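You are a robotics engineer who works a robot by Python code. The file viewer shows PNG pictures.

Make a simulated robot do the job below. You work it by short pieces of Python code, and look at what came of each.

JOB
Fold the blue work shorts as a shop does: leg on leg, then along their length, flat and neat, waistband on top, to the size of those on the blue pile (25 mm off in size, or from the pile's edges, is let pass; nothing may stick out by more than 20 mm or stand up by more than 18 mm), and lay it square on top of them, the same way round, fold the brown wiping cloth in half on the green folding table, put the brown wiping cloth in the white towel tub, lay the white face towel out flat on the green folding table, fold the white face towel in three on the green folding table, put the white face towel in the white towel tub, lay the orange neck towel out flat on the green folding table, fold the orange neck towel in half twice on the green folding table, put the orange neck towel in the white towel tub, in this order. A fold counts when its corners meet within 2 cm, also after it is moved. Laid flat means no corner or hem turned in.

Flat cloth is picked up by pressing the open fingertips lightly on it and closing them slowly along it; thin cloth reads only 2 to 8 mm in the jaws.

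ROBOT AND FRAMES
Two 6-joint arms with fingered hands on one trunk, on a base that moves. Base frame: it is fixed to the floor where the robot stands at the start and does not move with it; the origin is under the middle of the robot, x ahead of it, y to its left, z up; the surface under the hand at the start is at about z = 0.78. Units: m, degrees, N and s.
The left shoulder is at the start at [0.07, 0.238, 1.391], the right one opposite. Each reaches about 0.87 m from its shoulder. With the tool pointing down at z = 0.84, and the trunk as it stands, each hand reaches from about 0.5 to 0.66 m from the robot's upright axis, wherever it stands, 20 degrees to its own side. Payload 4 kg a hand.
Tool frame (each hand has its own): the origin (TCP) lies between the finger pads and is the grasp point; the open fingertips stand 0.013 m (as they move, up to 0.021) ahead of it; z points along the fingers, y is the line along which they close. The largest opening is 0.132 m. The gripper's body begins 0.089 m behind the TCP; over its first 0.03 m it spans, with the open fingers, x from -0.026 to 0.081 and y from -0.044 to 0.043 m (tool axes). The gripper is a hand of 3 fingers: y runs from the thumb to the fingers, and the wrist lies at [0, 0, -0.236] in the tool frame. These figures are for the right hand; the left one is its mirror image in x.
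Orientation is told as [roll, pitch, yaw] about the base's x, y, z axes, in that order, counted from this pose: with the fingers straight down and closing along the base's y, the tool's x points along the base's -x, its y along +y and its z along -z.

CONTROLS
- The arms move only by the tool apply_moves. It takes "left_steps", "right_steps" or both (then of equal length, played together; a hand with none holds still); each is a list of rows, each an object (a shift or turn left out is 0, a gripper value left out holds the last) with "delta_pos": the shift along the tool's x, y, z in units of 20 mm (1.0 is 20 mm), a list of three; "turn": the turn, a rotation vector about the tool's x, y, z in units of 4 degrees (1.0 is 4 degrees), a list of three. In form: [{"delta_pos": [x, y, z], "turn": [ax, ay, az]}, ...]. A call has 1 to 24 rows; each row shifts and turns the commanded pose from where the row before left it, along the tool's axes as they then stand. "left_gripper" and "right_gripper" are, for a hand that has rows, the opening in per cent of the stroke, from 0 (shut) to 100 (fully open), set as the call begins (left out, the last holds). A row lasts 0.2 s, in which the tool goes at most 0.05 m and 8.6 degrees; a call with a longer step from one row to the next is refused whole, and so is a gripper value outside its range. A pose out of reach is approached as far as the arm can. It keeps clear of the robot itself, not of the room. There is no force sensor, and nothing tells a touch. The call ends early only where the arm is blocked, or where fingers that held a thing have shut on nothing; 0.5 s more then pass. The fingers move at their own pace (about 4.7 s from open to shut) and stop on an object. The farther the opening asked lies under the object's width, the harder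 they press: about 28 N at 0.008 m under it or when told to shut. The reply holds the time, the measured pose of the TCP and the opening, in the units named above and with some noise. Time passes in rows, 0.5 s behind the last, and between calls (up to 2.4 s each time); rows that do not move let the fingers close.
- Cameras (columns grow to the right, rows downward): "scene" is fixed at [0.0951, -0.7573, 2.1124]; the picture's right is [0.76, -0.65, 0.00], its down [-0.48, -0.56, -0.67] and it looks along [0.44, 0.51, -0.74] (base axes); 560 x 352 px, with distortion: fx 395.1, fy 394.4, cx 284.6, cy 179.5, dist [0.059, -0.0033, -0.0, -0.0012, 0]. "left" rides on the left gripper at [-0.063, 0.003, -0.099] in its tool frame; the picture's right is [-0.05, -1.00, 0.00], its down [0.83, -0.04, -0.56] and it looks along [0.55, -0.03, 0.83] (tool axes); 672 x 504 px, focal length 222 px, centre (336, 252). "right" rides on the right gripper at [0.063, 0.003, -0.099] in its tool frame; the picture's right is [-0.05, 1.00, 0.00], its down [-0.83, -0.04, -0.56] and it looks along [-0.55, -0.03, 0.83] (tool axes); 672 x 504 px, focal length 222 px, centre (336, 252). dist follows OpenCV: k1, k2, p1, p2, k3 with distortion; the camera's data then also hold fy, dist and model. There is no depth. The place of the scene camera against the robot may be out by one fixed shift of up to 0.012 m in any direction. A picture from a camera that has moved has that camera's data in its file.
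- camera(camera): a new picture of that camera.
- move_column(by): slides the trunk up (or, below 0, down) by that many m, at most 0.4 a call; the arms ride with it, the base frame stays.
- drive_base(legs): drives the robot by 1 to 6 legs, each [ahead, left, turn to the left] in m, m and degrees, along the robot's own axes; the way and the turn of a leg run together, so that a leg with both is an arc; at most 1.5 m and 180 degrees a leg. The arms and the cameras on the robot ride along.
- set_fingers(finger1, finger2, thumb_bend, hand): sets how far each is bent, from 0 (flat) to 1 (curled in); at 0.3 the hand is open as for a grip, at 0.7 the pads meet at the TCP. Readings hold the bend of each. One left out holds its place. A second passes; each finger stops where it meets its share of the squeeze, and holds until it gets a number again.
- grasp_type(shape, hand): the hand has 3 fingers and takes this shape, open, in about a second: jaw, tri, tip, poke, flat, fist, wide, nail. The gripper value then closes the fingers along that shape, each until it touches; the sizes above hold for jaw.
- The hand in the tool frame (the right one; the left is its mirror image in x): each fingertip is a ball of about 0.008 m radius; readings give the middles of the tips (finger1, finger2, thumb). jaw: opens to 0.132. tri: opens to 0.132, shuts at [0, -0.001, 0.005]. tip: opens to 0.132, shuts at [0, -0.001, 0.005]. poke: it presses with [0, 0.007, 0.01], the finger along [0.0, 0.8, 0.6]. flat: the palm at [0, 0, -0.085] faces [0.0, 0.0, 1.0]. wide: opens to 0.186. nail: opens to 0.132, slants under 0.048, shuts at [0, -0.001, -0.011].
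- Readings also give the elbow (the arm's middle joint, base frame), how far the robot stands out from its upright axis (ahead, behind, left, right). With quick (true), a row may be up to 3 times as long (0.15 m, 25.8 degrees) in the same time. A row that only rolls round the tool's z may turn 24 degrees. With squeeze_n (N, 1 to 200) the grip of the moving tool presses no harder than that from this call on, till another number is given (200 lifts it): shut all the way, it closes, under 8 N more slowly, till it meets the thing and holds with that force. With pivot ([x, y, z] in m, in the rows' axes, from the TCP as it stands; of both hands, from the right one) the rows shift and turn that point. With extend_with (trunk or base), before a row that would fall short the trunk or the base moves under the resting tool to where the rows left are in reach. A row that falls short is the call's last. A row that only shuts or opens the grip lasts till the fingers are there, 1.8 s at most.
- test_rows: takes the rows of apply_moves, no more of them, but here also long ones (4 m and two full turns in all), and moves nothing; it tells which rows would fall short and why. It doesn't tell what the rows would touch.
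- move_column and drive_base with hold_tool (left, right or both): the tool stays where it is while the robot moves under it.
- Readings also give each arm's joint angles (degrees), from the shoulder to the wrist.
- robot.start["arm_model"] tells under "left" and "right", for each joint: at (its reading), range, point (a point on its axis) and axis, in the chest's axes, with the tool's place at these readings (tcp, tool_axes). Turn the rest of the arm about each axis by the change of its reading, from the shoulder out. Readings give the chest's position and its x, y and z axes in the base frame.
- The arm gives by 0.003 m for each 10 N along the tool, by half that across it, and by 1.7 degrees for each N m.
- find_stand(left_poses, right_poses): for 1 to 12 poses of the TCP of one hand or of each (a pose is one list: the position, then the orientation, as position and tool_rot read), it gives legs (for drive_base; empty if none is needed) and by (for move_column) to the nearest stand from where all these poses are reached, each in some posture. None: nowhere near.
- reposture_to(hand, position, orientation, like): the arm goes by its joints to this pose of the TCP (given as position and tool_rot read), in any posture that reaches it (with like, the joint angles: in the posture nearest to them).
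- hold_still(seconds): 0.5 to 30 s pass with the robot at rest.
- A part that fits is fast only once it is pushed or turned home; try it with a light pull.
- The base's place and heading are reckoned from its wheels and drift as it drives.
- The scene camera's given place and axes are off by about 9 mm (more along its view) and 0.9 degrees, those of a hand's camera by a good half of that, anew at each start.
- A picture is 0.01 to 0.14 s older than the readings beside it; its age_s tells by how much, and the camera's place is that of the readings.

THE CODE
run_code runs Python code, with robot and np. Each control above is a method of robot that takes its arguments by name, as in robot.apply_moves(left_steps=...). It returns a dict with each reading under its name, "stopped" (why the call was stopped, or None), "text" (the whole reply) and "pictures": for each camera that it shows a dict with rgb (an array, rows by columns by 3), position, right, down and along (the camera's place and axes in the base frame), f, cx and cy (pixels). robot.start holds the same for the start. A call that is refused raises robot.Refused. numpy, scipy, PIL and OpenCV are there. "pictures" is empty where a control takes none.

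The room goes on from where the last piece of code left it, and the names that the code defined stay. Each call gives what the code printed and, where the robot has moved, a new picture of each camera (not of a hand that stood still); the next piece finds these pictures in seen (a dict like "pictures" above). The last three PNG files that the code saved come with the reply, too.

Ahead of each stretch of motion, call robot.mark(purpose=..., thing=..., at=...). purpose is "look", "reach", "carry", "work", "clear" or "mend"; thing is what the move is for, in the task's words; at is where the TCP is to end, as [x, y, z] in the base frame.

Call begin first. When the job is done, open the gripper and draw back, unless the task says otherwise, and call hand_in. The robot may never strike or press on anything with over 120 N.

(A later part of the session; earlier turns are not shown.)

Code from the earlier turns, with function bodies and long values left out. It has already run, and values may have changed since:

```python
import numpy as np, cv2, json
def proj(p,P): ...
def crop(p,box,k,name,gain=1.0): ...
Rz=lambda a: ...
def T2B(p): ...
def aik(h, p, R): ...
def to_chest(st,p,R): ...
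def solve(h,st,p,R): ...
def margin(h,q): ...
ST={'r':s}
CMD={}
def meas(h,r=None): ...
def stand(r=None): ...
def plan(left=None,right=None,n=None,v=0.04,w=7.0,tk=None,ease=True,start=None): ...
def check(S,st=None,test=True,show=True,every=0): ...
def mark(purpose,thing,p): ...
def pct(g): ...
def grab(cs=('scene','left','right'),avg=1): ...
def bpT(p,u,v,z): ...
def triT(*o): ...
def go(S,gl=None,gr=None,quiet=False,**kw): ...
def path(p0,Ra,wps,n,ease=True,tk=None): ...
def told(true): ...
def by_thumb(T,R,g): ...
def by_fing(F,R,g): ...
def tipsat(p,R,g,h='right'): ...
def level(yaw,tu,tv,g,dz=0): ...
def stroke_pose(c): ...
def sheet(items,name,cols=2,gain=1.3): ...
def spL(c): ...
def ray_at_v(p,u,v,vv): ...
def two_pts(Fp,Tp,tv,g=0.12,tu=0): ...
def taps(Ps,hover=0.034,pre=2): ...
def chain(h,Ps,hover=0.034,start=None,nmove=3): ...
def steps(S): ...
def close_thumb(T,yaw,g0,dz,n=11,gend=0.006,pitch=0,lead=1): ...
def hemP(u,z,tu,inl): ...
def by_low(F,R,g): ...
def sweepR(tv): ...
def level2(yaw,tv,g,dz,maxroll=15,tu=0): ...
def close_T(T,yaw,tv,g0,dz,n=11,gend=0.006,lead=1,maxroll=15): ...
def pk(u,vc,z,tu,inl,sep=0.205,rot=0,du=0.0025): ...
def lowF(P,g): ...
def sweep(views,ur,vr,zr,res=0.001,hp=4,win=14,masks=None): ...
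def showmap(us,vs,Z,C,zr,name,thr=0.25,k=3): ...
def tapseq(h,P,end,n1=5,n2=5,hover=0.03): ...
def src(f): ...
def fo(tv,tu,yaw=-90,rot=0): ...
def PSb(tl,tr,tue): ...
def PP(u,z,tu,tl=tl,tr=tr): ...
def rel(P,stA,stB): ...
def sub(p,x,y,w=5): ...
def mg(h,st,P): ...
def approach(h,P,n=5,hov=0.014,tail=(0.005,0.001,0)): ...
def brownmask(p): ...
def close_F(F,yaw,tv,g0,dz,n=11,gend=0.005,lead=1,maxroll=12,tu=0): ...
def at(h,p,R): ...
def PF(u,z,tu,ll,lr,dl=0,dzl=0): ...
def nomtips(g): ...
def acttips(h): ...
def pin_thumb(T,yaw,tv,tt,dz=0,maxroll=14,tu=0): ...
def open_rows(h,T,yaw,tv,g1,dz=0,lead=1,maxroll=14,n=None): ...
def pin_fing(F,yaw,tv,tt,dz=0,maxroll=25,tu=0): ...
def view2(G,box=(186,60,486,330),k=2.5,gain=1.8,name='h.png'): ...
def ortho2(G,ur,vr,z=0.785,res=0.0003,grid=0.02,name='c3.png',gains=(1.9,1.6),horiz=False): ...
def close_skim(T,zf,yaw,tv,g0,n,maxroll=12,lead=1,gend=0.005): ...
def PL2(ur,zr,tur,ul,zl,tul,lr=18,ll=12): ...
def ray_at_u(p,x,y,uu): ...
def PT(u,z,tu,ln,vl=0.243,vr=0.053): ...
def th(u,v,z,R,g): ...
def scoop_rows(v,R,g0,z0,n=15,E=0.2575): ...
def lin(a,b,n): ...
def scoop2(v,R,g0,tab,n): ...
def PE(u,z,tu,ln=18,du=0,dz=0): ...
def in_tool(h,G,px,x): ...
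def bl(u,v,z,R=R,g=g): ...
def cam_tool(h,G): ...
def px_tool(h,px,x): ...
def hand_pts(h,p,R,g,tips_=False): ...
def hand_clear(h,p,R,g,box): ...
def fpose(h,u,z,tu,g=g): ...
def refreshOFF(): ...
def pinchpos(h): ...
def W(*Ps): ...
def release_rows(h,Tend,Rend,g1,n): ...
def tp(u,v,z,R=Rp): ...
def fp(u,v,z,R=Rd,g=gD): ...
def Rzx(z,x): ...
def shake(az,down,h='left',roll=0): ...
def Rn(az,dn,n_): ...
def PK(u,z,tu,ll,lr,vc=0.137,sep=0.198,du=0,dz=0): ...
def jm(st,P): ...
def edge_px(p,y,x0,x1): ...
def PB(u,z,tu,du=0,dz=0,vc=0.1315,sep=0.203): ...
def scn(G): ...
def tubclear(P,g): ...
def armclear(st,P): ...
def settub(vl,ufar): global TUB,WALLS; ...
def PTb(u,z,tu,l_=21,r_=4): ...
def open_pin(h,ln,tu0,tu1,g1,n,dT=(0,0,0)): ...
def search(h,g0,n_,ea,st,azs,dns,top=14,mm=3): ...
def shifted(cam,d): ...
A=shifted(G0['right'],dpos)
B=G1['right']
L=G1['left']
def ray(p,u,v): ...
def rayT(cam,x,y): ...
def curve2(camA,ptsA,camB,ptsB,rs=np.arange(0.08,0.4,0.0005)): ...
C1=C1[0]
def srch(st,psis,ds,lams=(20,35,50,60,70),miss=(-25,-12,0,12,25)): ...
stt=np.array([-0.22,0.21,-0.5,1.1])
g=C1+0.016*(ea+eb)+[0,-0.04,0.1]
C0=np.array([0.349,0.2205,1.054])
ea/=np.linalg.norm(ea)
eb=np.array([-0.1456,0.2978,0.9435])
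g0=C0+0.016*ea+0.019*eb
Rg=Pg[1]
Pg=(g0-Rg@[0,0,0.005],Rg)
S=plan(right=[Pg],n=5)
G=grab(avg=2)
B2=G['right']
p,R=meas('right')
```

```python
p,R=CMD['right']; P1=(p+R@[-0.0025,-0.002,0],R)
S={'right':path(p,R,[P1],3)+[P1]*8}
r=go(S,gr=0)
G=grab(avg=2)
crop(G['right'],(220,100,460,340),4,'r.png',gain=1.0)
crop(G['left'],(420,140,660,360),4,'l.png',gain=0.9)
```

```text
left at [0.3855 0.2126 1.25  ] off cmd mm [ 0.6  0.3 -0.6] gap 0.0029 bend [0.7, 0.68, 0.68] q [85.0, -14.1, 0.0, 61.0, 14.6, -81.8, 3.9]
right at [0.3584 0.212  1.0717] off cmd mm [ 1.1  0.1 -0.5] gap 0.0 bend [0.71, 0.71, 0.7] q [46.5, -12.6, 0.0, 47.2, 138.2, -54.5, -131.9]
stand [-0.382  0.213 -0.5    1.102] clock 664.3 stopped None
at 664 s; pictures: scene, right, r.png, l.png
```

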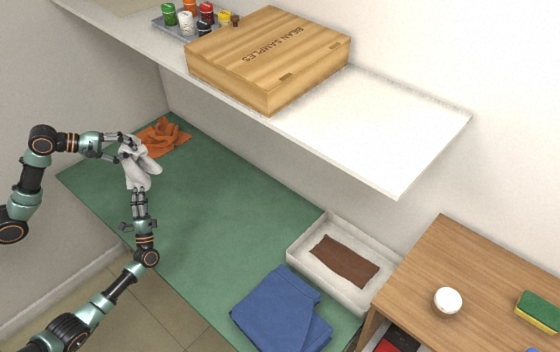

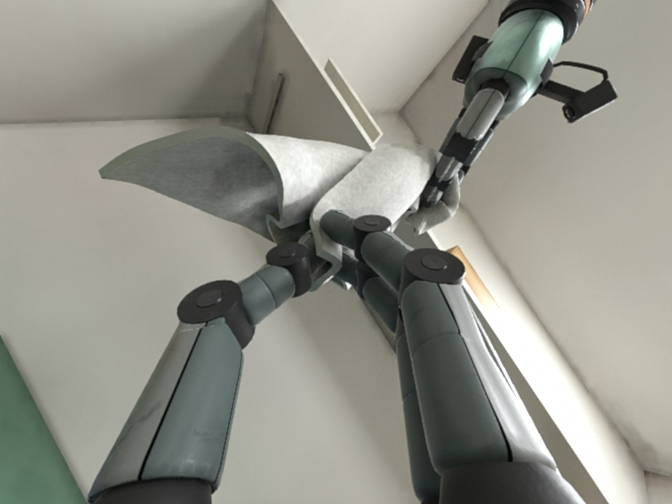

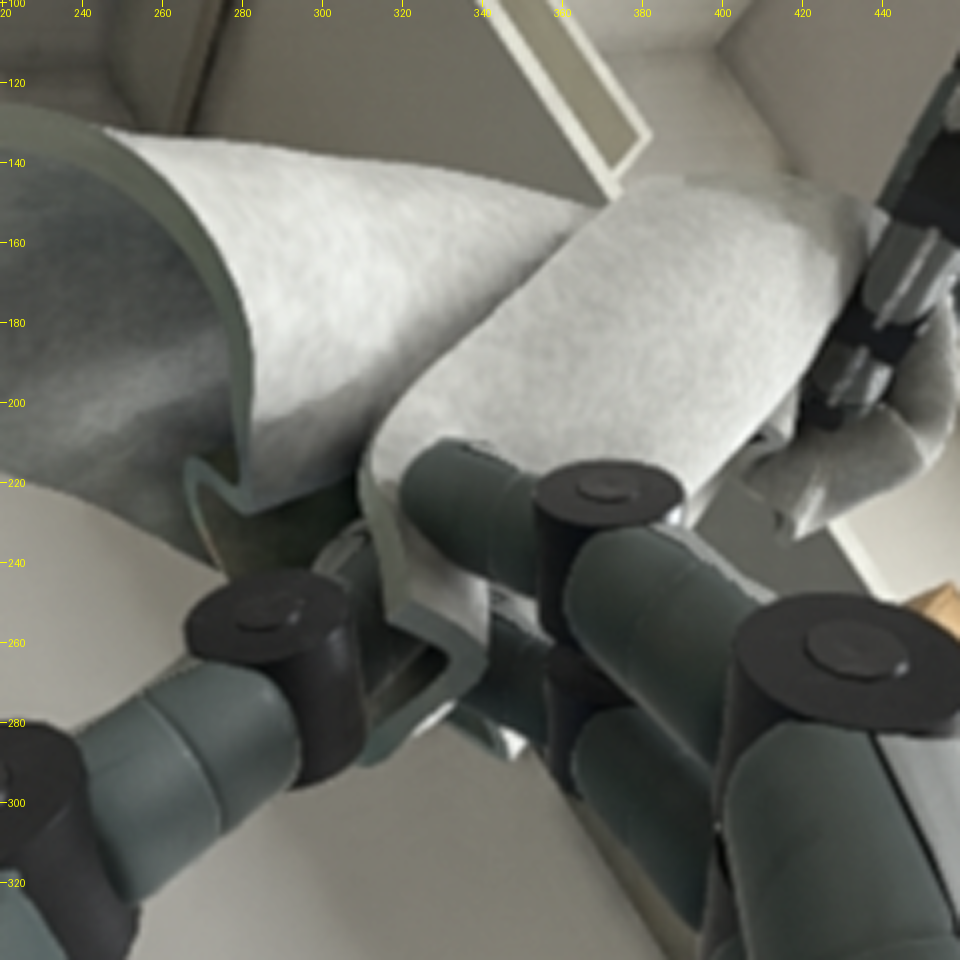

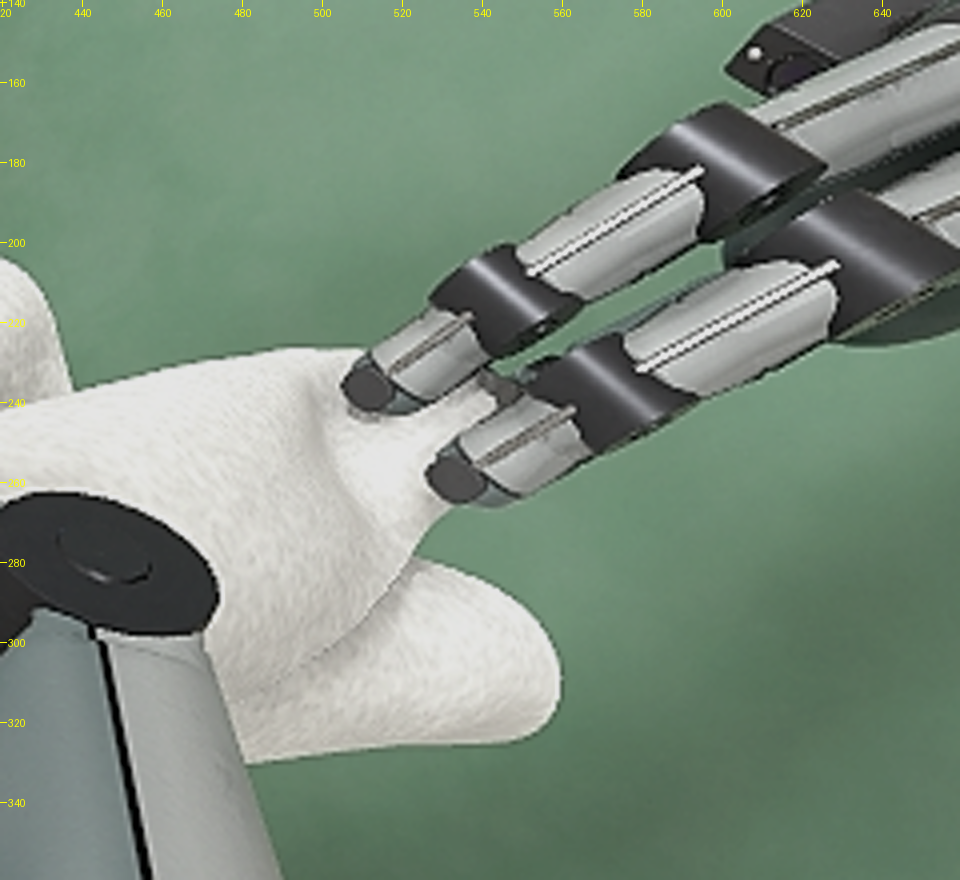

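```python
refreshOFF()
PR=at('right',[0.35,0.085,1.225],fo(52,38)); PL1=(np.array([0.365,0.235,1.17]),fo(-35,50))
S1=plan(left=[PL1],right=[PR],v=0.03,w=6.5); print(check(S1,every=4))
print([round(np.linalg.norm(a[0]-b[0]),3) for a,b in zip(S1['left'],S1['right'])])
PL2=(np.array([0.325,0.275,1.175]),fo(-42,40)); PL3=(np.array([0.275,0.27,1.06]),shake(-55,8,'left'))
st_={'left':PL1,'right':PR}
S2=plan(left=[PL2,PL3],right=[PR,PR],start=st_,n=14)
S2={'left':[PL1]*4+S2['left'],'right':[PR]*18}
print(check({h:S1[h]+S2[h] for h in S1},every=6),steps({h:S1[h]+S2[h] for h in S1}))
```

```text
0 left [0.384 0.213 1.249] [ 85. -14.  60.  15. -81.   4.]
0 right [0.357 0.209 1.076] [  45.  -12.   50.  135.  -51. -128.]
4 left [0.381 0.216 1.236] [ 84. -13.  61.  17. -83.   4.]
4 right [0.356 0.188 1.101] [ 41. -10.  72. 105. -39. -87.]
8 left [0.376 0.222 1.216] [ 81. -12.  63.  20. -85.   4.]
8 right [0.353 0.155 1.139] [ 47.  -3.  84.  66. -50. -30.]
12 left [0.371 0.228 1.194] [ 79. -10.  64.  23. -88.   5.]
12 right [0.351 0.12  1.181] [ 64.   5.  76.  59. -75.  -4.]
16 left [0.367 0.233 1.177] [ 78.  -9.  65.  26. -89.   5.]
16 right [0.349 0.092 1.214] [ 84.   7.  53.  58. -92.   0.]
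19 left [0.365 0.235 1.17 ] [ 77.  -9.  66.  27. -90.   5.]
19 right [0.348 0.08  1.228] [ 96.   7.  33.  56. -96.  -3.]
rows 20 tight: {'left j2': (9.246, 0), 'right j2': (4.674, 1)}
every row is in reach
True
[np.float64(0.176), np.float64(0.169), np.float64(0.16), np.float64(0.151), np.float64(0.141), np.float64(0.13), np.float64(0.12), np.float64(0.111), np.float64(0.104), np.float64(0.101), np.float64(0.101), np.float64(0.104), np.float64(0.111), np.float64(0.119), np.float64(0.129), np.float64(0.138), np.float64(0.147), np.float64(0.155), np.float64(0.161), np.float64(0.166)]
0 left [0.384 0.213 1.249] [ 85. -14.  60.  15. -81.   4.]
0 right [0.357 0.209 1.076] [  45.  -12.   50.  135.  -51. -128.]
6 left [0.379 0.219 1.226] [ 83. -12.  62.  18. -84.   4.]
6 right [0.355 0.172 1.119] [ 42.  -7.  80.  82. -41. -56.]
12 left [0.371 0.228 1.194] [ 79. -10.  64.  23. -88.   5.]
12 right [0.351 0.12  1.181] [ 64.   5.  76.  59. -75.  -4.]
18 left [0.365 0.235 1.172] [ 77.  -9.  65.  26. -90.   5.]
18 right [0.349 0.083 1.225] [ 93.   7.  39.  57. -95.  -1.]
24 left [0.359 0.242 1.172] [ 77.  -8.  66.  29. -92.   6.]
24 right [0.348 0.08  1.228] [ 96.   7.  33.  56. -96.  -3.]
30 left [0.3   0.275 1.161] [ 68.   1.  81.  51. -97.  31.]
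30 right [0.348 0.08  1.228] [ 96.   7.  33.  56. -96.  -3.]
36 left [0.275 0.271 1.069] [ 41.   4. 100.  60. -76.  56.]
36 right [0.348 0.08  1.228] [ 96.   7.  33.  56. -96.  -3.]
37 left [0.275 0.27  1.06 ] [ 39.   3. 101.  60. -74.  57.]
37 right [0.348 0.08  1.228] [ 96.   7.  33.  56. -96.  -3.]
rows 38 tight: {'left j2': (9.246, 0), 'right j2': (4.674, 1)}
every row is in reach
True {'left': (np.float64(0.018), np.float64(7.4)), 'right': (np.float64(0.014), np.float64(6.2))}
at 664 s; pictures: scene
```

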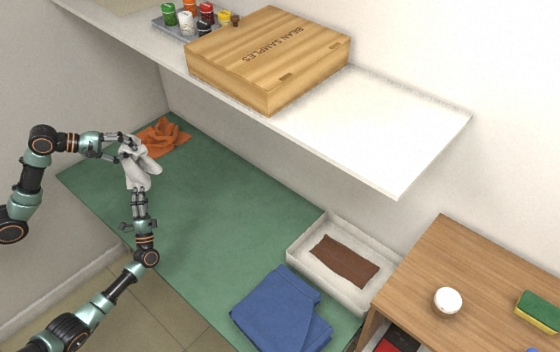

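```python
mark('carry','white face towel',PR[0])
r=go(S1)
G=grab(avg=1)
sheet([G['left']['rgb'],G['right']['rgb']],'h.png',gain=1.0)
crop(G['scene'],(80,100,220,260),6,'s.png')
```

```text
left at [0.3657 0.2327 1.1704] off cmd mm [ 0.7 -2.3  0.4] gap 0.0029 bend [0.7, 0.69, 0.68] q [77.0, -9.3, 0.0, 66.8, 26.1, -90.7, 5.6]
right at [0.3491 0.0811 1.2268] off cmd mm [ 0.7  0.7 -1.1] gap 0.0 bend [0.71, 0.71, 0.7] q [95.8, 7.2, 0.0, 34.3, 56.6, -96.5, -2.4]
stand [-0.382  0.212 -0.5    1.102] clock 668.9 stopped None
at 669 s; pictures: scene, right, left, h.png, s.png
```

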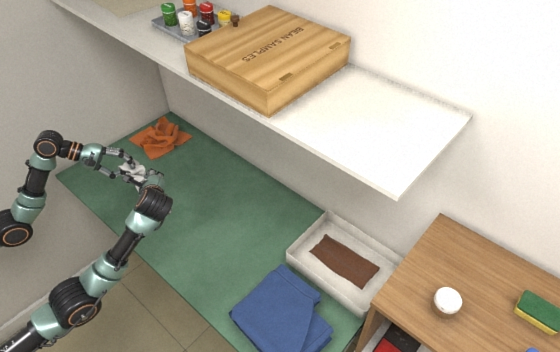

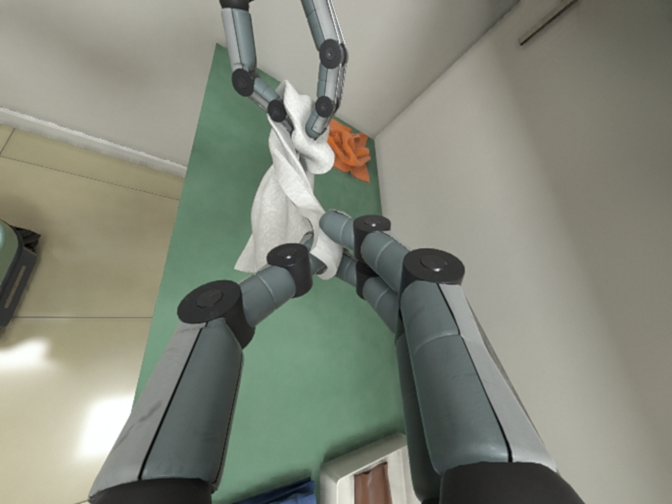

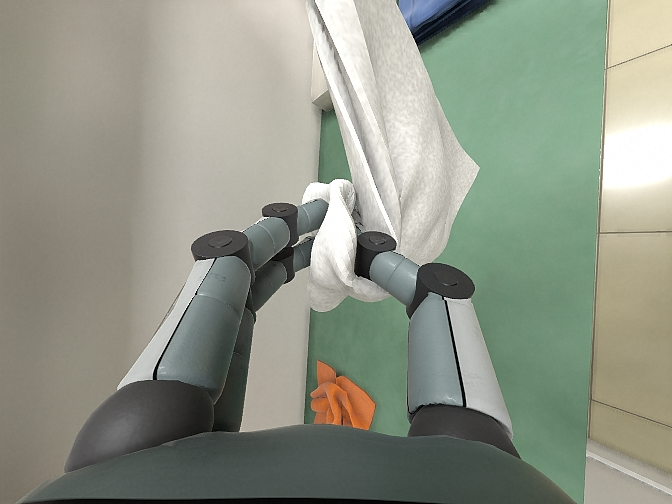

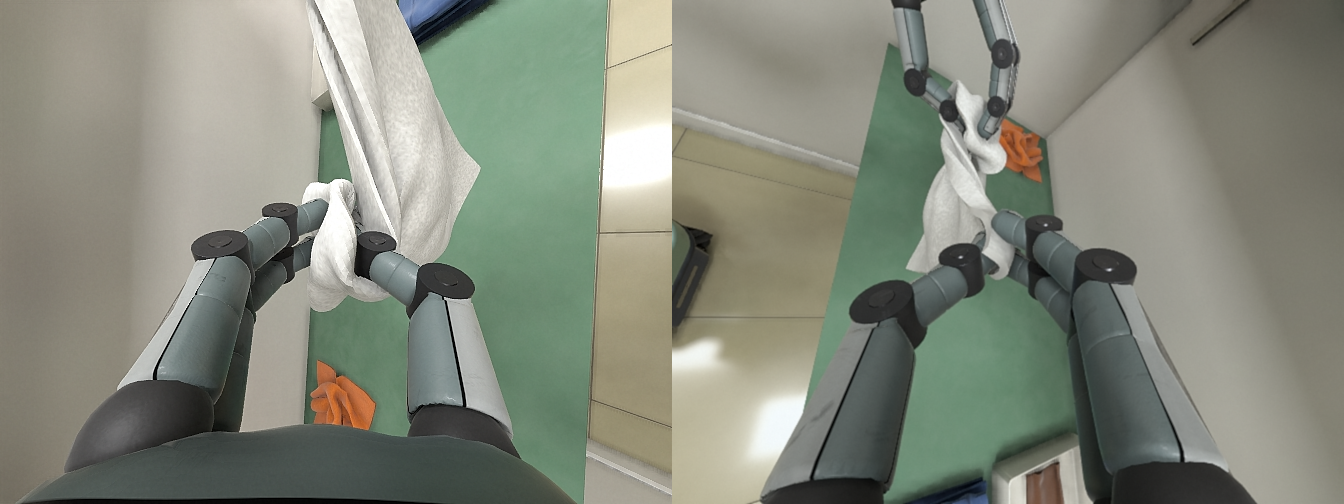

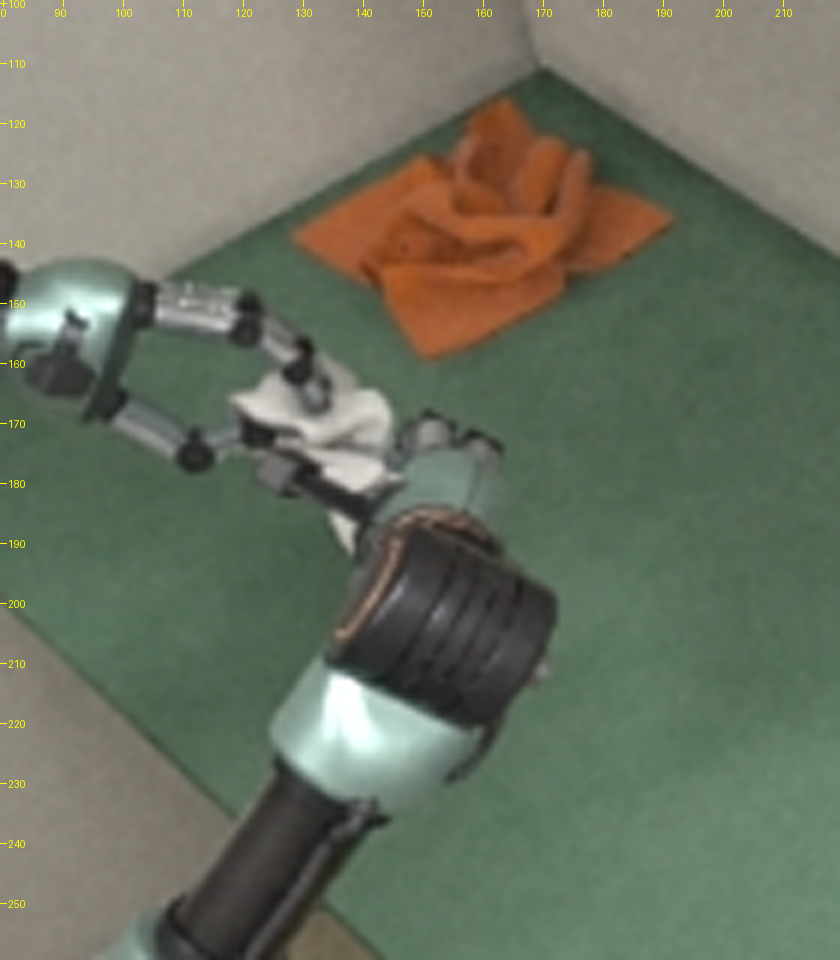

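```python
mark('clear','white face towel',PL3[0])
S2={'left':S2['left']}
S2['left']=[(PL1[0]+np.array([0,-0.002*min(i+1,3),0]),PL1[1]) for i in range(4)]+S2['left'][4:]
r=go(S2,gl=pct(0.06))
G=grab(avg=2)
sheet([G['left']['rgb'],G['right']['rgb']],'h.png',gain=1.0)
crop(G['left'],(200,0,480,340),3,'l.png',gain=0.95)
```

```text
left at [0.2756 0.2706 1.0593] off cmd mm [ 0.6  0.6 -0.7] gap 0.0608 bend [0.52, 0.51, 0.52] q [38.9, 3.4, 0.0, 101.3, 59.9, -74.3, 57.4]
right at [0.3493 0.0794 1.2276] off cmd mm [ 1.  -1.1 -0.3] gap 0.0 bend [0.71, 0.71, 0.7] q [95.7, 7.4, 0.0, 34.4, 56.5, -96.4, -2.4]
stand [-0.382  0.213 -0.5    1.102] clock 672.9 stopped None
at 673 s; pictures: scene, left, h.png, l.png
```

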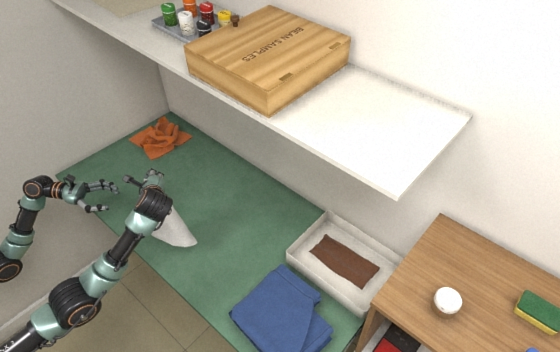

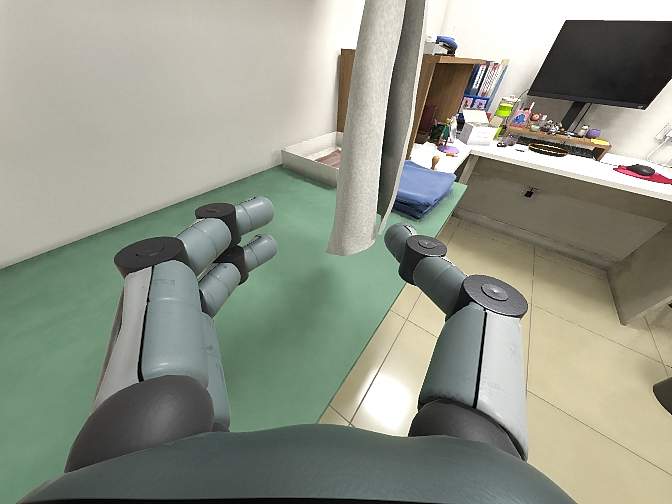

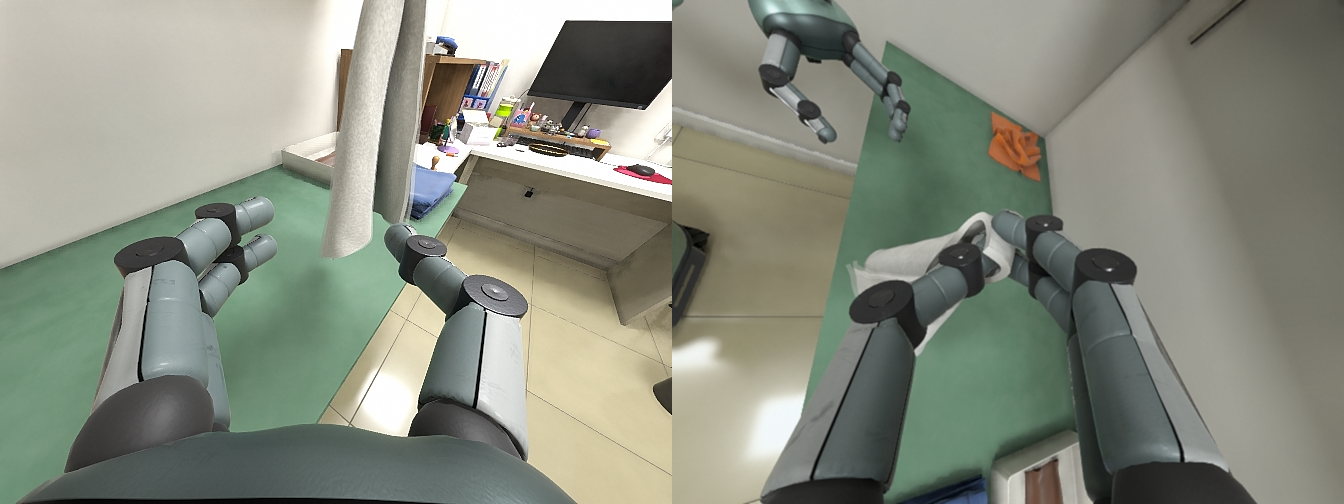

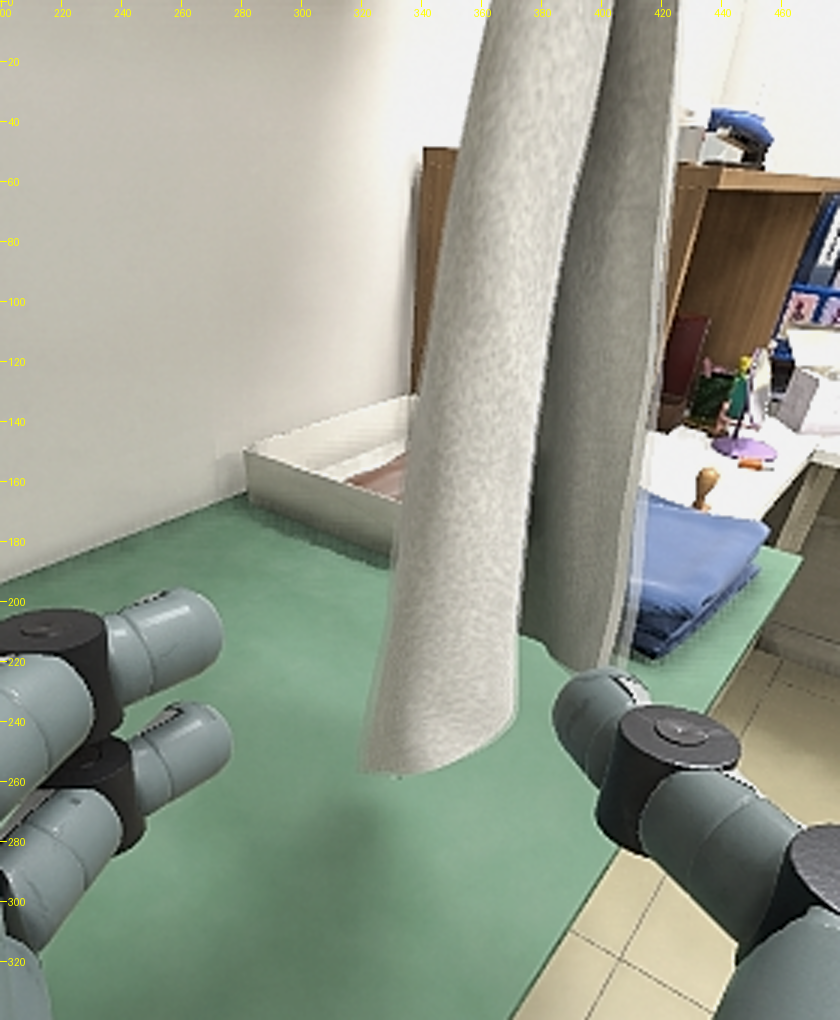

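```python
G=grab(avg=1); a=G['left']['rgb'].astype(float)
G=grab(avg=1); print(np.abs(G['left']['rgb']-a).mean(), ST['r']['clock'])
G=grab(avg=3)
crop(G['left'],(260,0,480,300),3.5,'l.png',gain=0.95)
crop(G['right'],(150,180,390,400),4,'r.png',gain=1.1)
crop(G['scene'],(110,160,230,280),7,'s.png')
```

```text
2.912792894935752 672.9
at 676 s; pictures: l.png, r.png, s.png
```

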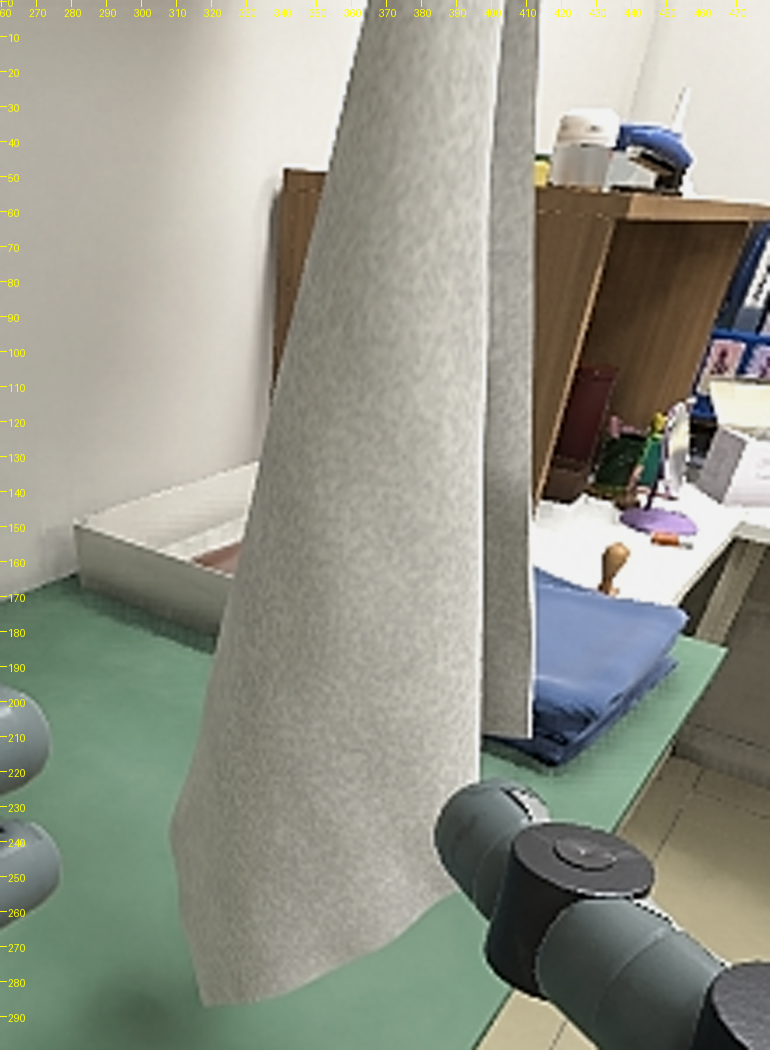

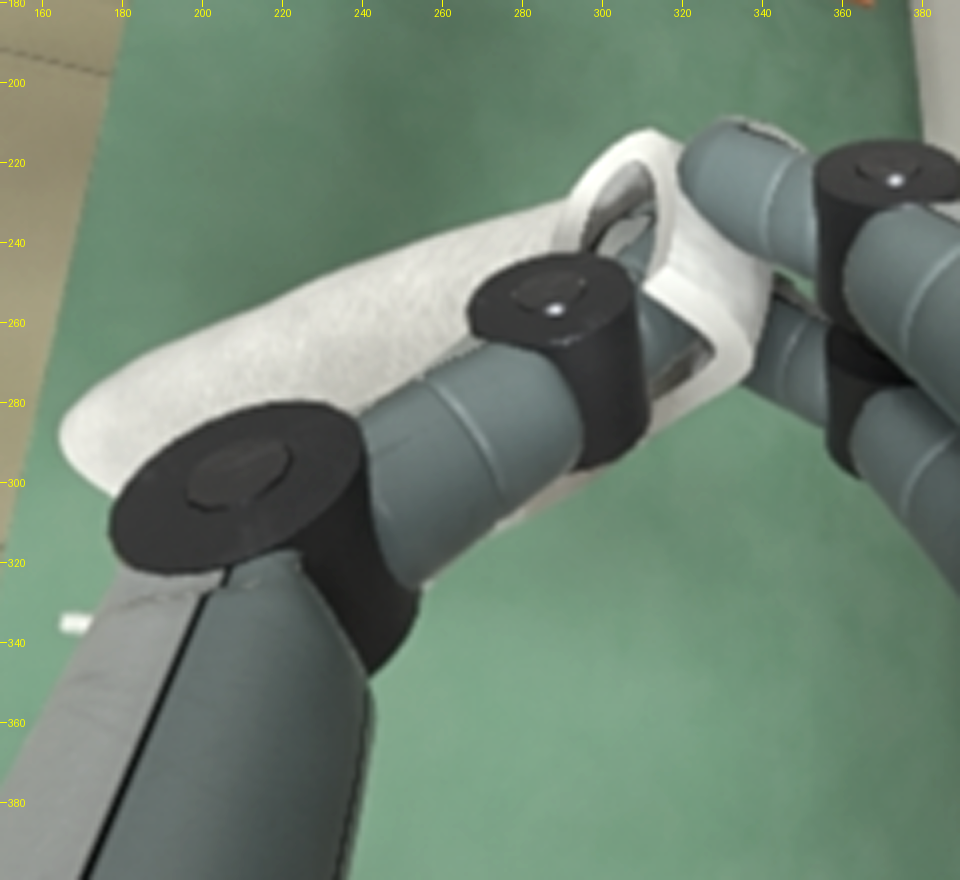

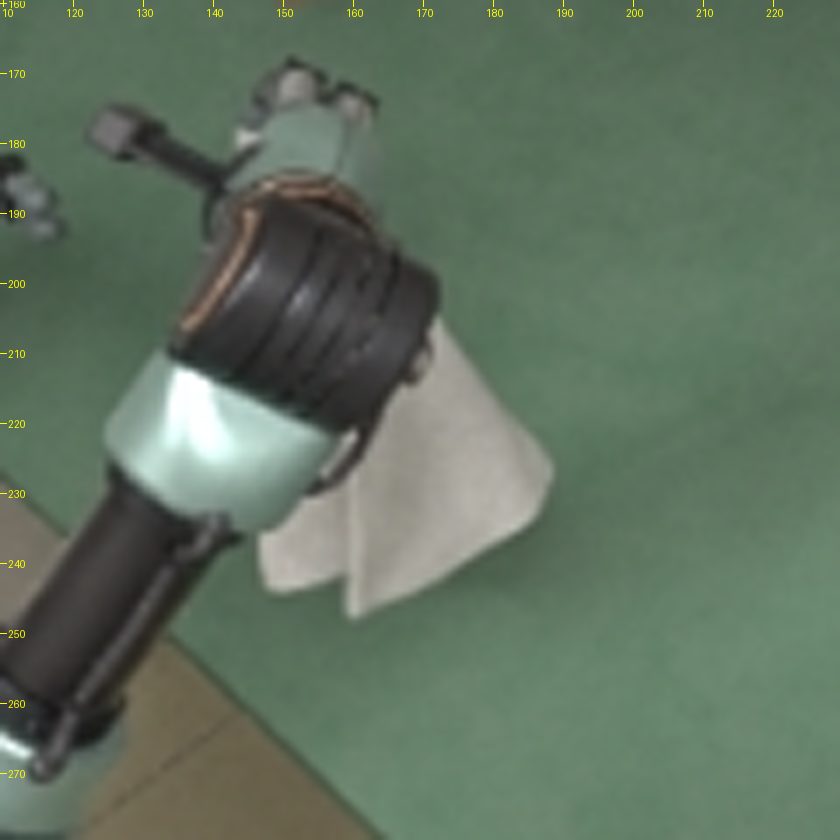

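```python
G3=G; L=G['left']; Rr=G['right']; Sc=scn(G)
print('side corner',triT((L,411,210.3),(Sc,159.7,247.5)),triT((L,411,210.3),(Rr,164.5,335)))
print('pinch',pinchpos('right'))
for nm,px in {'low':(318,286.5),'left lobe':(308.5,236),'fold bottom':(390,254)}.items():
    o,d=rayT(L,*px); print(nm)
    for rr in(0.26,0.3,0.34,0.38,0.42):
        X=o+rr*d; print('  ',X.round(3),np.round(proj(Sc,T2B(X)),1),np.round(proj(Rr,T2B(X))))
crop(G['right'],(150,190,350,360),5,'r.png',gain=0.95)
crop(G['left'],(370,0,440,260),4,'l.png',gain=1.1)
```

```text
side corner (array([0.2861, 0.0361, 0.9576]), array([0.0052, 0.0052])) (array([0.2872, 0.0415, 0.9623]), array([0.0027, 0.0027]))
pinch [0.3509 0.0839 1.2247]
low
   [0.325 0.22  0.931] [139.9 216.5] [217. 219.]
   [0.341 0.201 0.9  ] [148.7 221.6] [223. 238.]
   [0.356 0.181 0.869] [157.3 226.5] [227. 254.]
   [0.372 0.162 0.838] [165.6 231.3] [231. 269.]
   [0.388 0.142 0.807] [173.6 236. ] [235. 282.]
left lobe
   [0.359 0.195 0.973] [148.8 207.5] [243. 228.]
   [0.38  0.172 0.948] [159.1 211.4] [251. 249.]
   [0.401 0.148 0.923] [169.  215.3] [258. 267.]
   [0.422 0.125 0.899] [178.7 219. ] [265. 284.]
   [0.443 0.102 0.874] [188.2 222.7] [270. 298.]
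fold bottom
   [0.272 0.155 0.966] [135.8 229.1] [171. 244.]
   [0.28  0.126 0.94 ] [144.6 236.4] [173. 270.]
   [0.288 0.096 0.914] [153.3 243.6] [175. 294.]
   [0.295 0.067 0.888] [161.8 250.6] [177. 316.]
   [0.303 0.037 0.862] [170.3 257.6] [179. 336.]
at 676 s; pictures: r.png, l.png
```

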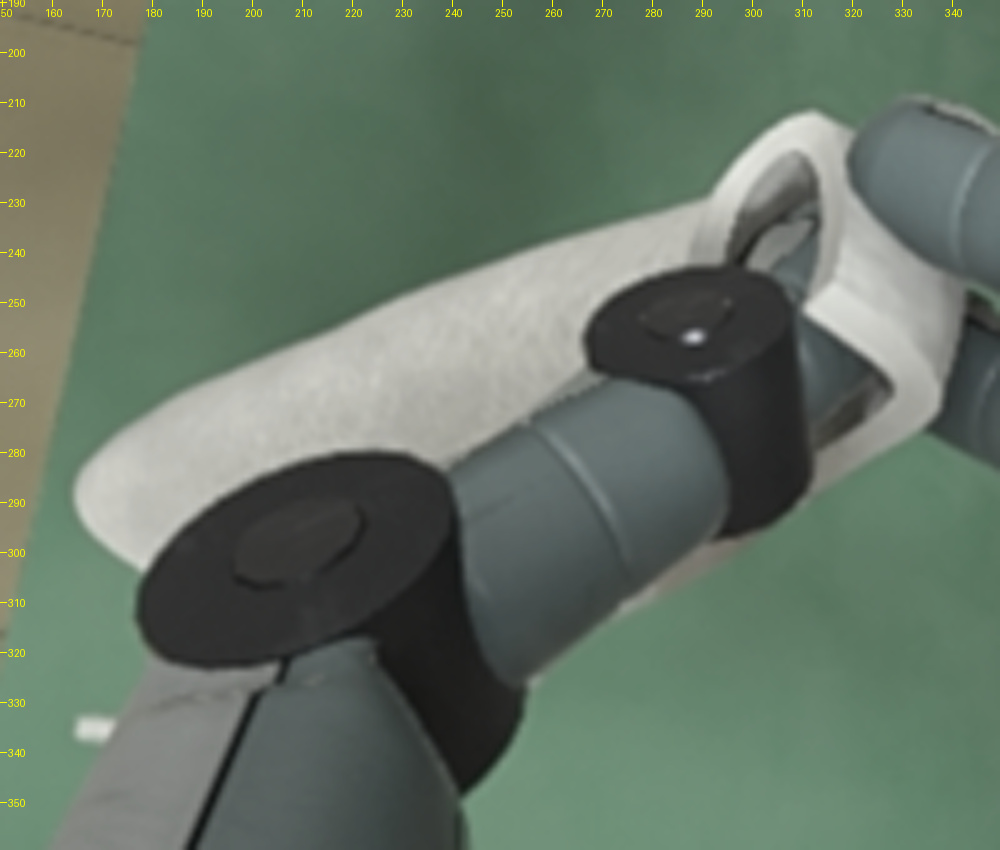

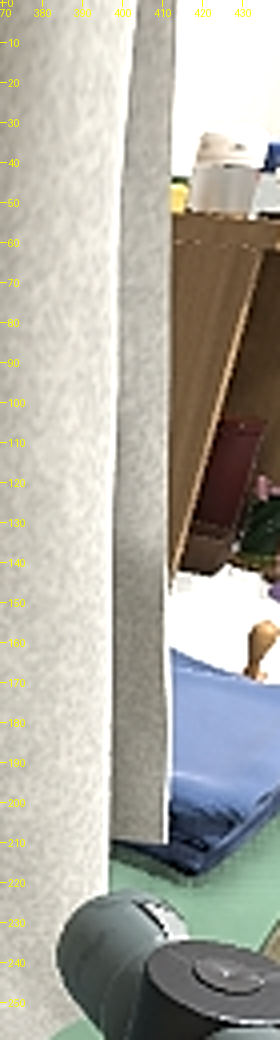

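```python
st=stand(); pp=pinchpos('right')
for tv,tu,rot in[(15,35,0),(15,35,-25),(10,30,-25),(10,25,-30),(5,30,-30),(15,20,-25),(0,35,0),(10,15,-20)]:
    for u in(0.35,0.33):
        P=at('right',[u,0.075,1.22],fo(tv,tu,rot=rot)); q=solve('right',st,*P)
        print(tv,tu,rot,u,None if q is None else (q.round(0),margin('right',q).min().round(0)))
```

```text
15 35 0 0.35 (array([ 100.,   -4.,   41.,   14., -105.,    7.]), np.float64(10.0))
15 35 0 0.33 (array([  96.,   -5.,   51.,   14., -110.,    9.]), np.float64(5.0))
15 35 -25 0.35 (array([  98.,  -11.,   44.,   -5., -105.,   28.]), np.float64(10.0))
15 35 -25 0.33 (array([  95.,  -11.,   54.,   -6., -111.,   27.]), np.float64(4.0))
10 30 -25 0.35 None
10 30 -25 0.33 (array([ 104.,  -11.,   36.,   -6., -109.,   30.]), np.float64(6.0))
10 25 -30 0.35 None
10 25 -30 0.33 None
5 30 -30 0.35 None
5 30 -30 0.33 None
15 20 -25 0.35 None
15 20 -25 0.33 None
0 35 0 0.35 (array([ 103.,  -10.,   36.,   -4., -104.,    8.]), np.float64(11.0))
0 35 0 0.33 (array([  98.,  -11.,   48.,   -5., -111.,    8.]), np.float64(4.0))
10 15 -20 0.35 None
10 15 -20 0.33 None
at 676 s; pictures: none, as the robot has not moved
```

```python
P=at('right',[0.352,0.08,1.222],fo(6,35,rot=-20))
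S=plan(right=[P],w=6); print(check(S,every=4))
mark('work','white face towel',P[0])
r=go(S)
G=grab(avg=1)
sheet([G['left']['rgb'],G['right']['rgb']],'h.png',gain=1.0)
```

```text
0 right [0.348 0.08  1.228] [ 96.   7.  35.  54. -96.  -1.]
4 right [0.349 0.08  1.228] [  94.    2.   46.   36. -100.   11.]
8 right [0.349 0.08  1.227] [  98.   -6.   46.    9. -104.   19.]
12 right [0.349 0.08  1.227] [ 104.  -12.   32.   -8. -103.   25.]
13 right [0.349 0.08  1.227] [ 106.  -13.   29.   -9. -102.   26.]
rows 14 tight: {'right j5': (10.489, 9), 'right j2': (10.282, 13)}
every row is in reach
True
left at [0.2755 0.2711 1.0592] off cmd mm [ 0.5  1.1 -0.8] gap 0.0608 bend [0.52, 0.51, 0.52] q [38.9, 3.4, 0.0, 101.3, 59.9, -74.4, 57.3]
right at [0.35   0.0793 1.2261] off cmd mm [ 0.9 -0.9 -0.7] gap 0.0 bend [0.71, 0.71, 0.7] q [104.1, -12.6, 0.0, 34.0, -9.7, -103.6, 25.6]
stand [-0.383  0.213 -0.5    1.102] clock 682.0 stopped None
at 682 s; pictures: scene, right, h.png
```

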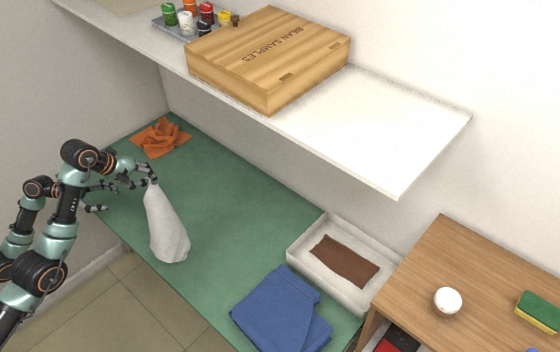

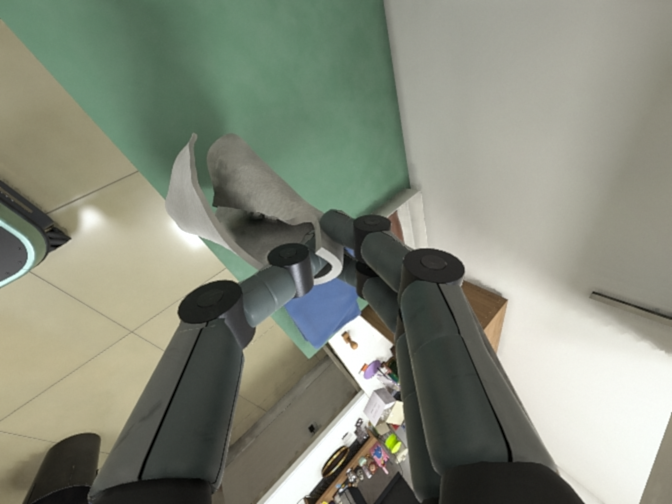

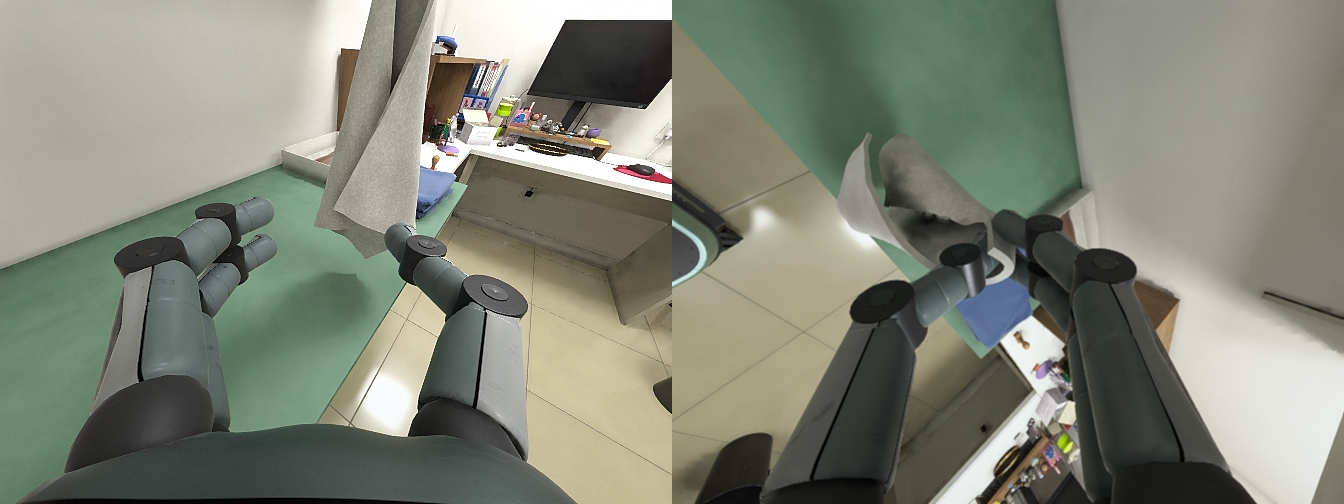

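```python
G=grab(avg=2)
crop(G['left'],(260,0,480,300),3.5,'l.png',gain=0.95)
crop(G['right'],(150,180,390,400),4,'r.png',gain=1.1)
crop(G['scene'],(110,160,230,280),7,'s.png')
```

```text
at 684 s; pictures: l.png, r.png, s.png
```

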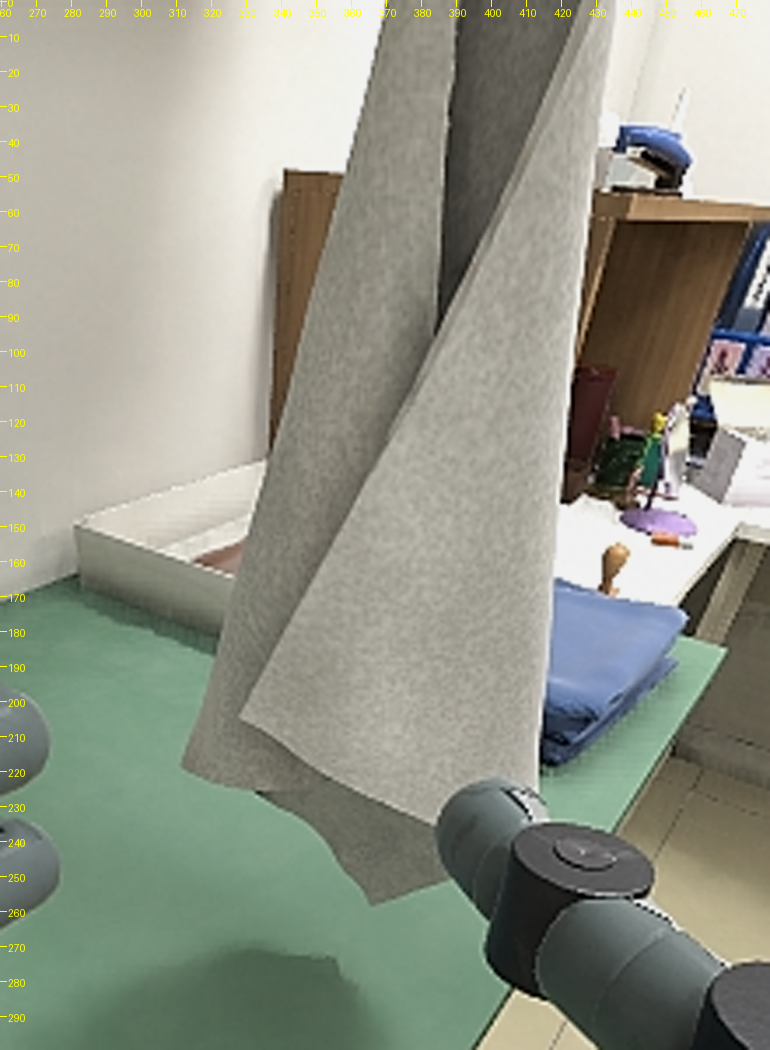

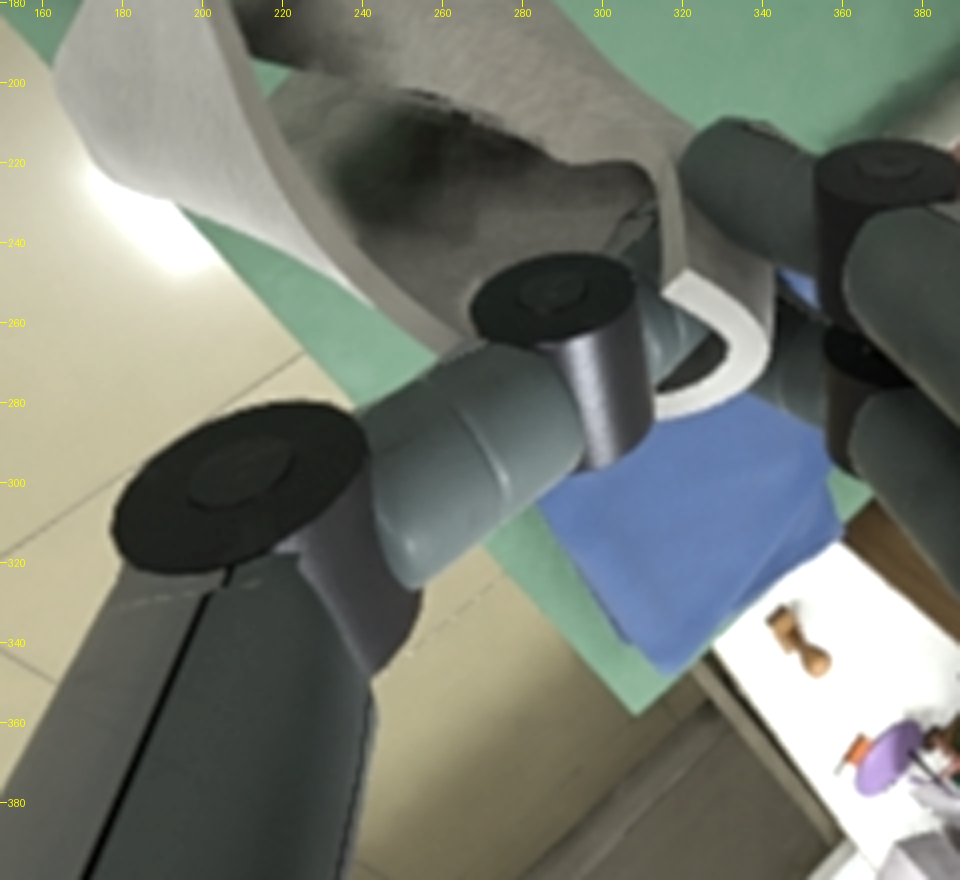

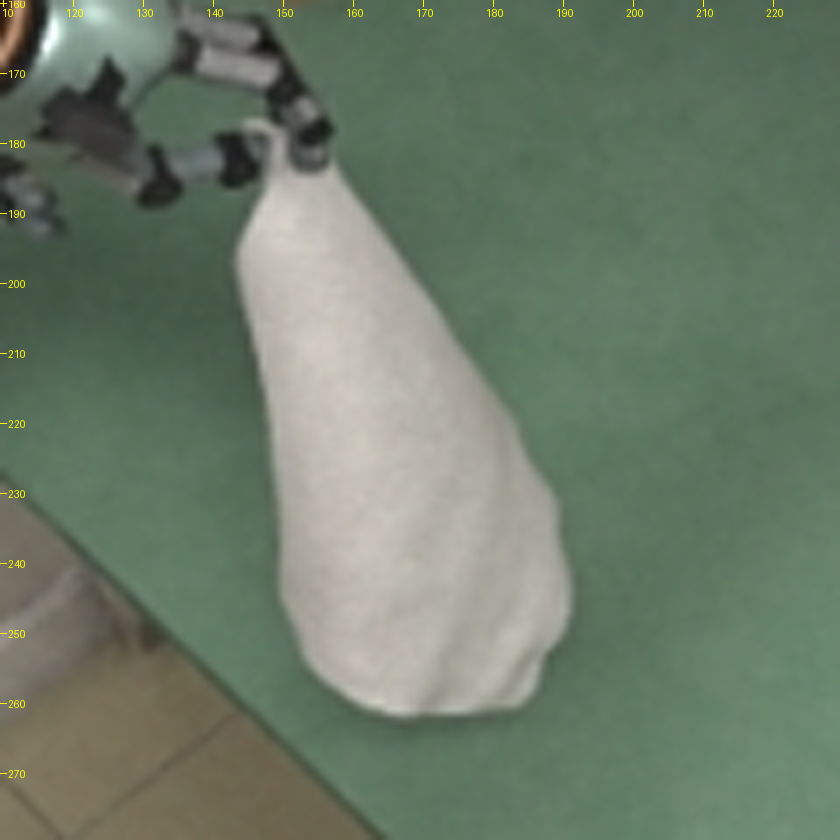

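```python
G4=G=grab(avg=3); L=G['left']; Rr=G['right']
crop(G['right'],(150,115,340,285),5.5,'r.png',gain=1.3)
crop(G['left'],(300,150,430,270),8,'l.png',gain=1.0)
print('C1',triT((L,328,204),(Rr,194.5,133)))
o,d=rayT(L,311.5,219)
for rr in(0.28,0.3,0.32,0.34,0.36):
    X=o+rr*d; print('  ',X.round(3),np.round(proj(Rr,T2B(X))))
```

```text
C1 (array([0.3564, 0.1522, 0.9956]), array([0.0061, 0.0061]))
   [0.374 0.172 0.978] [197. 104.]
   [0.385 0.159 0.966] [212. 113.]
   [0.396 0.147 0.955] [225. 122.]
   [0.407 0.134 0.944] [236. 129.]
   [0.417 0.121 0.933] [246. 135.]
at 686 s; pictures: r.png, l.png
```

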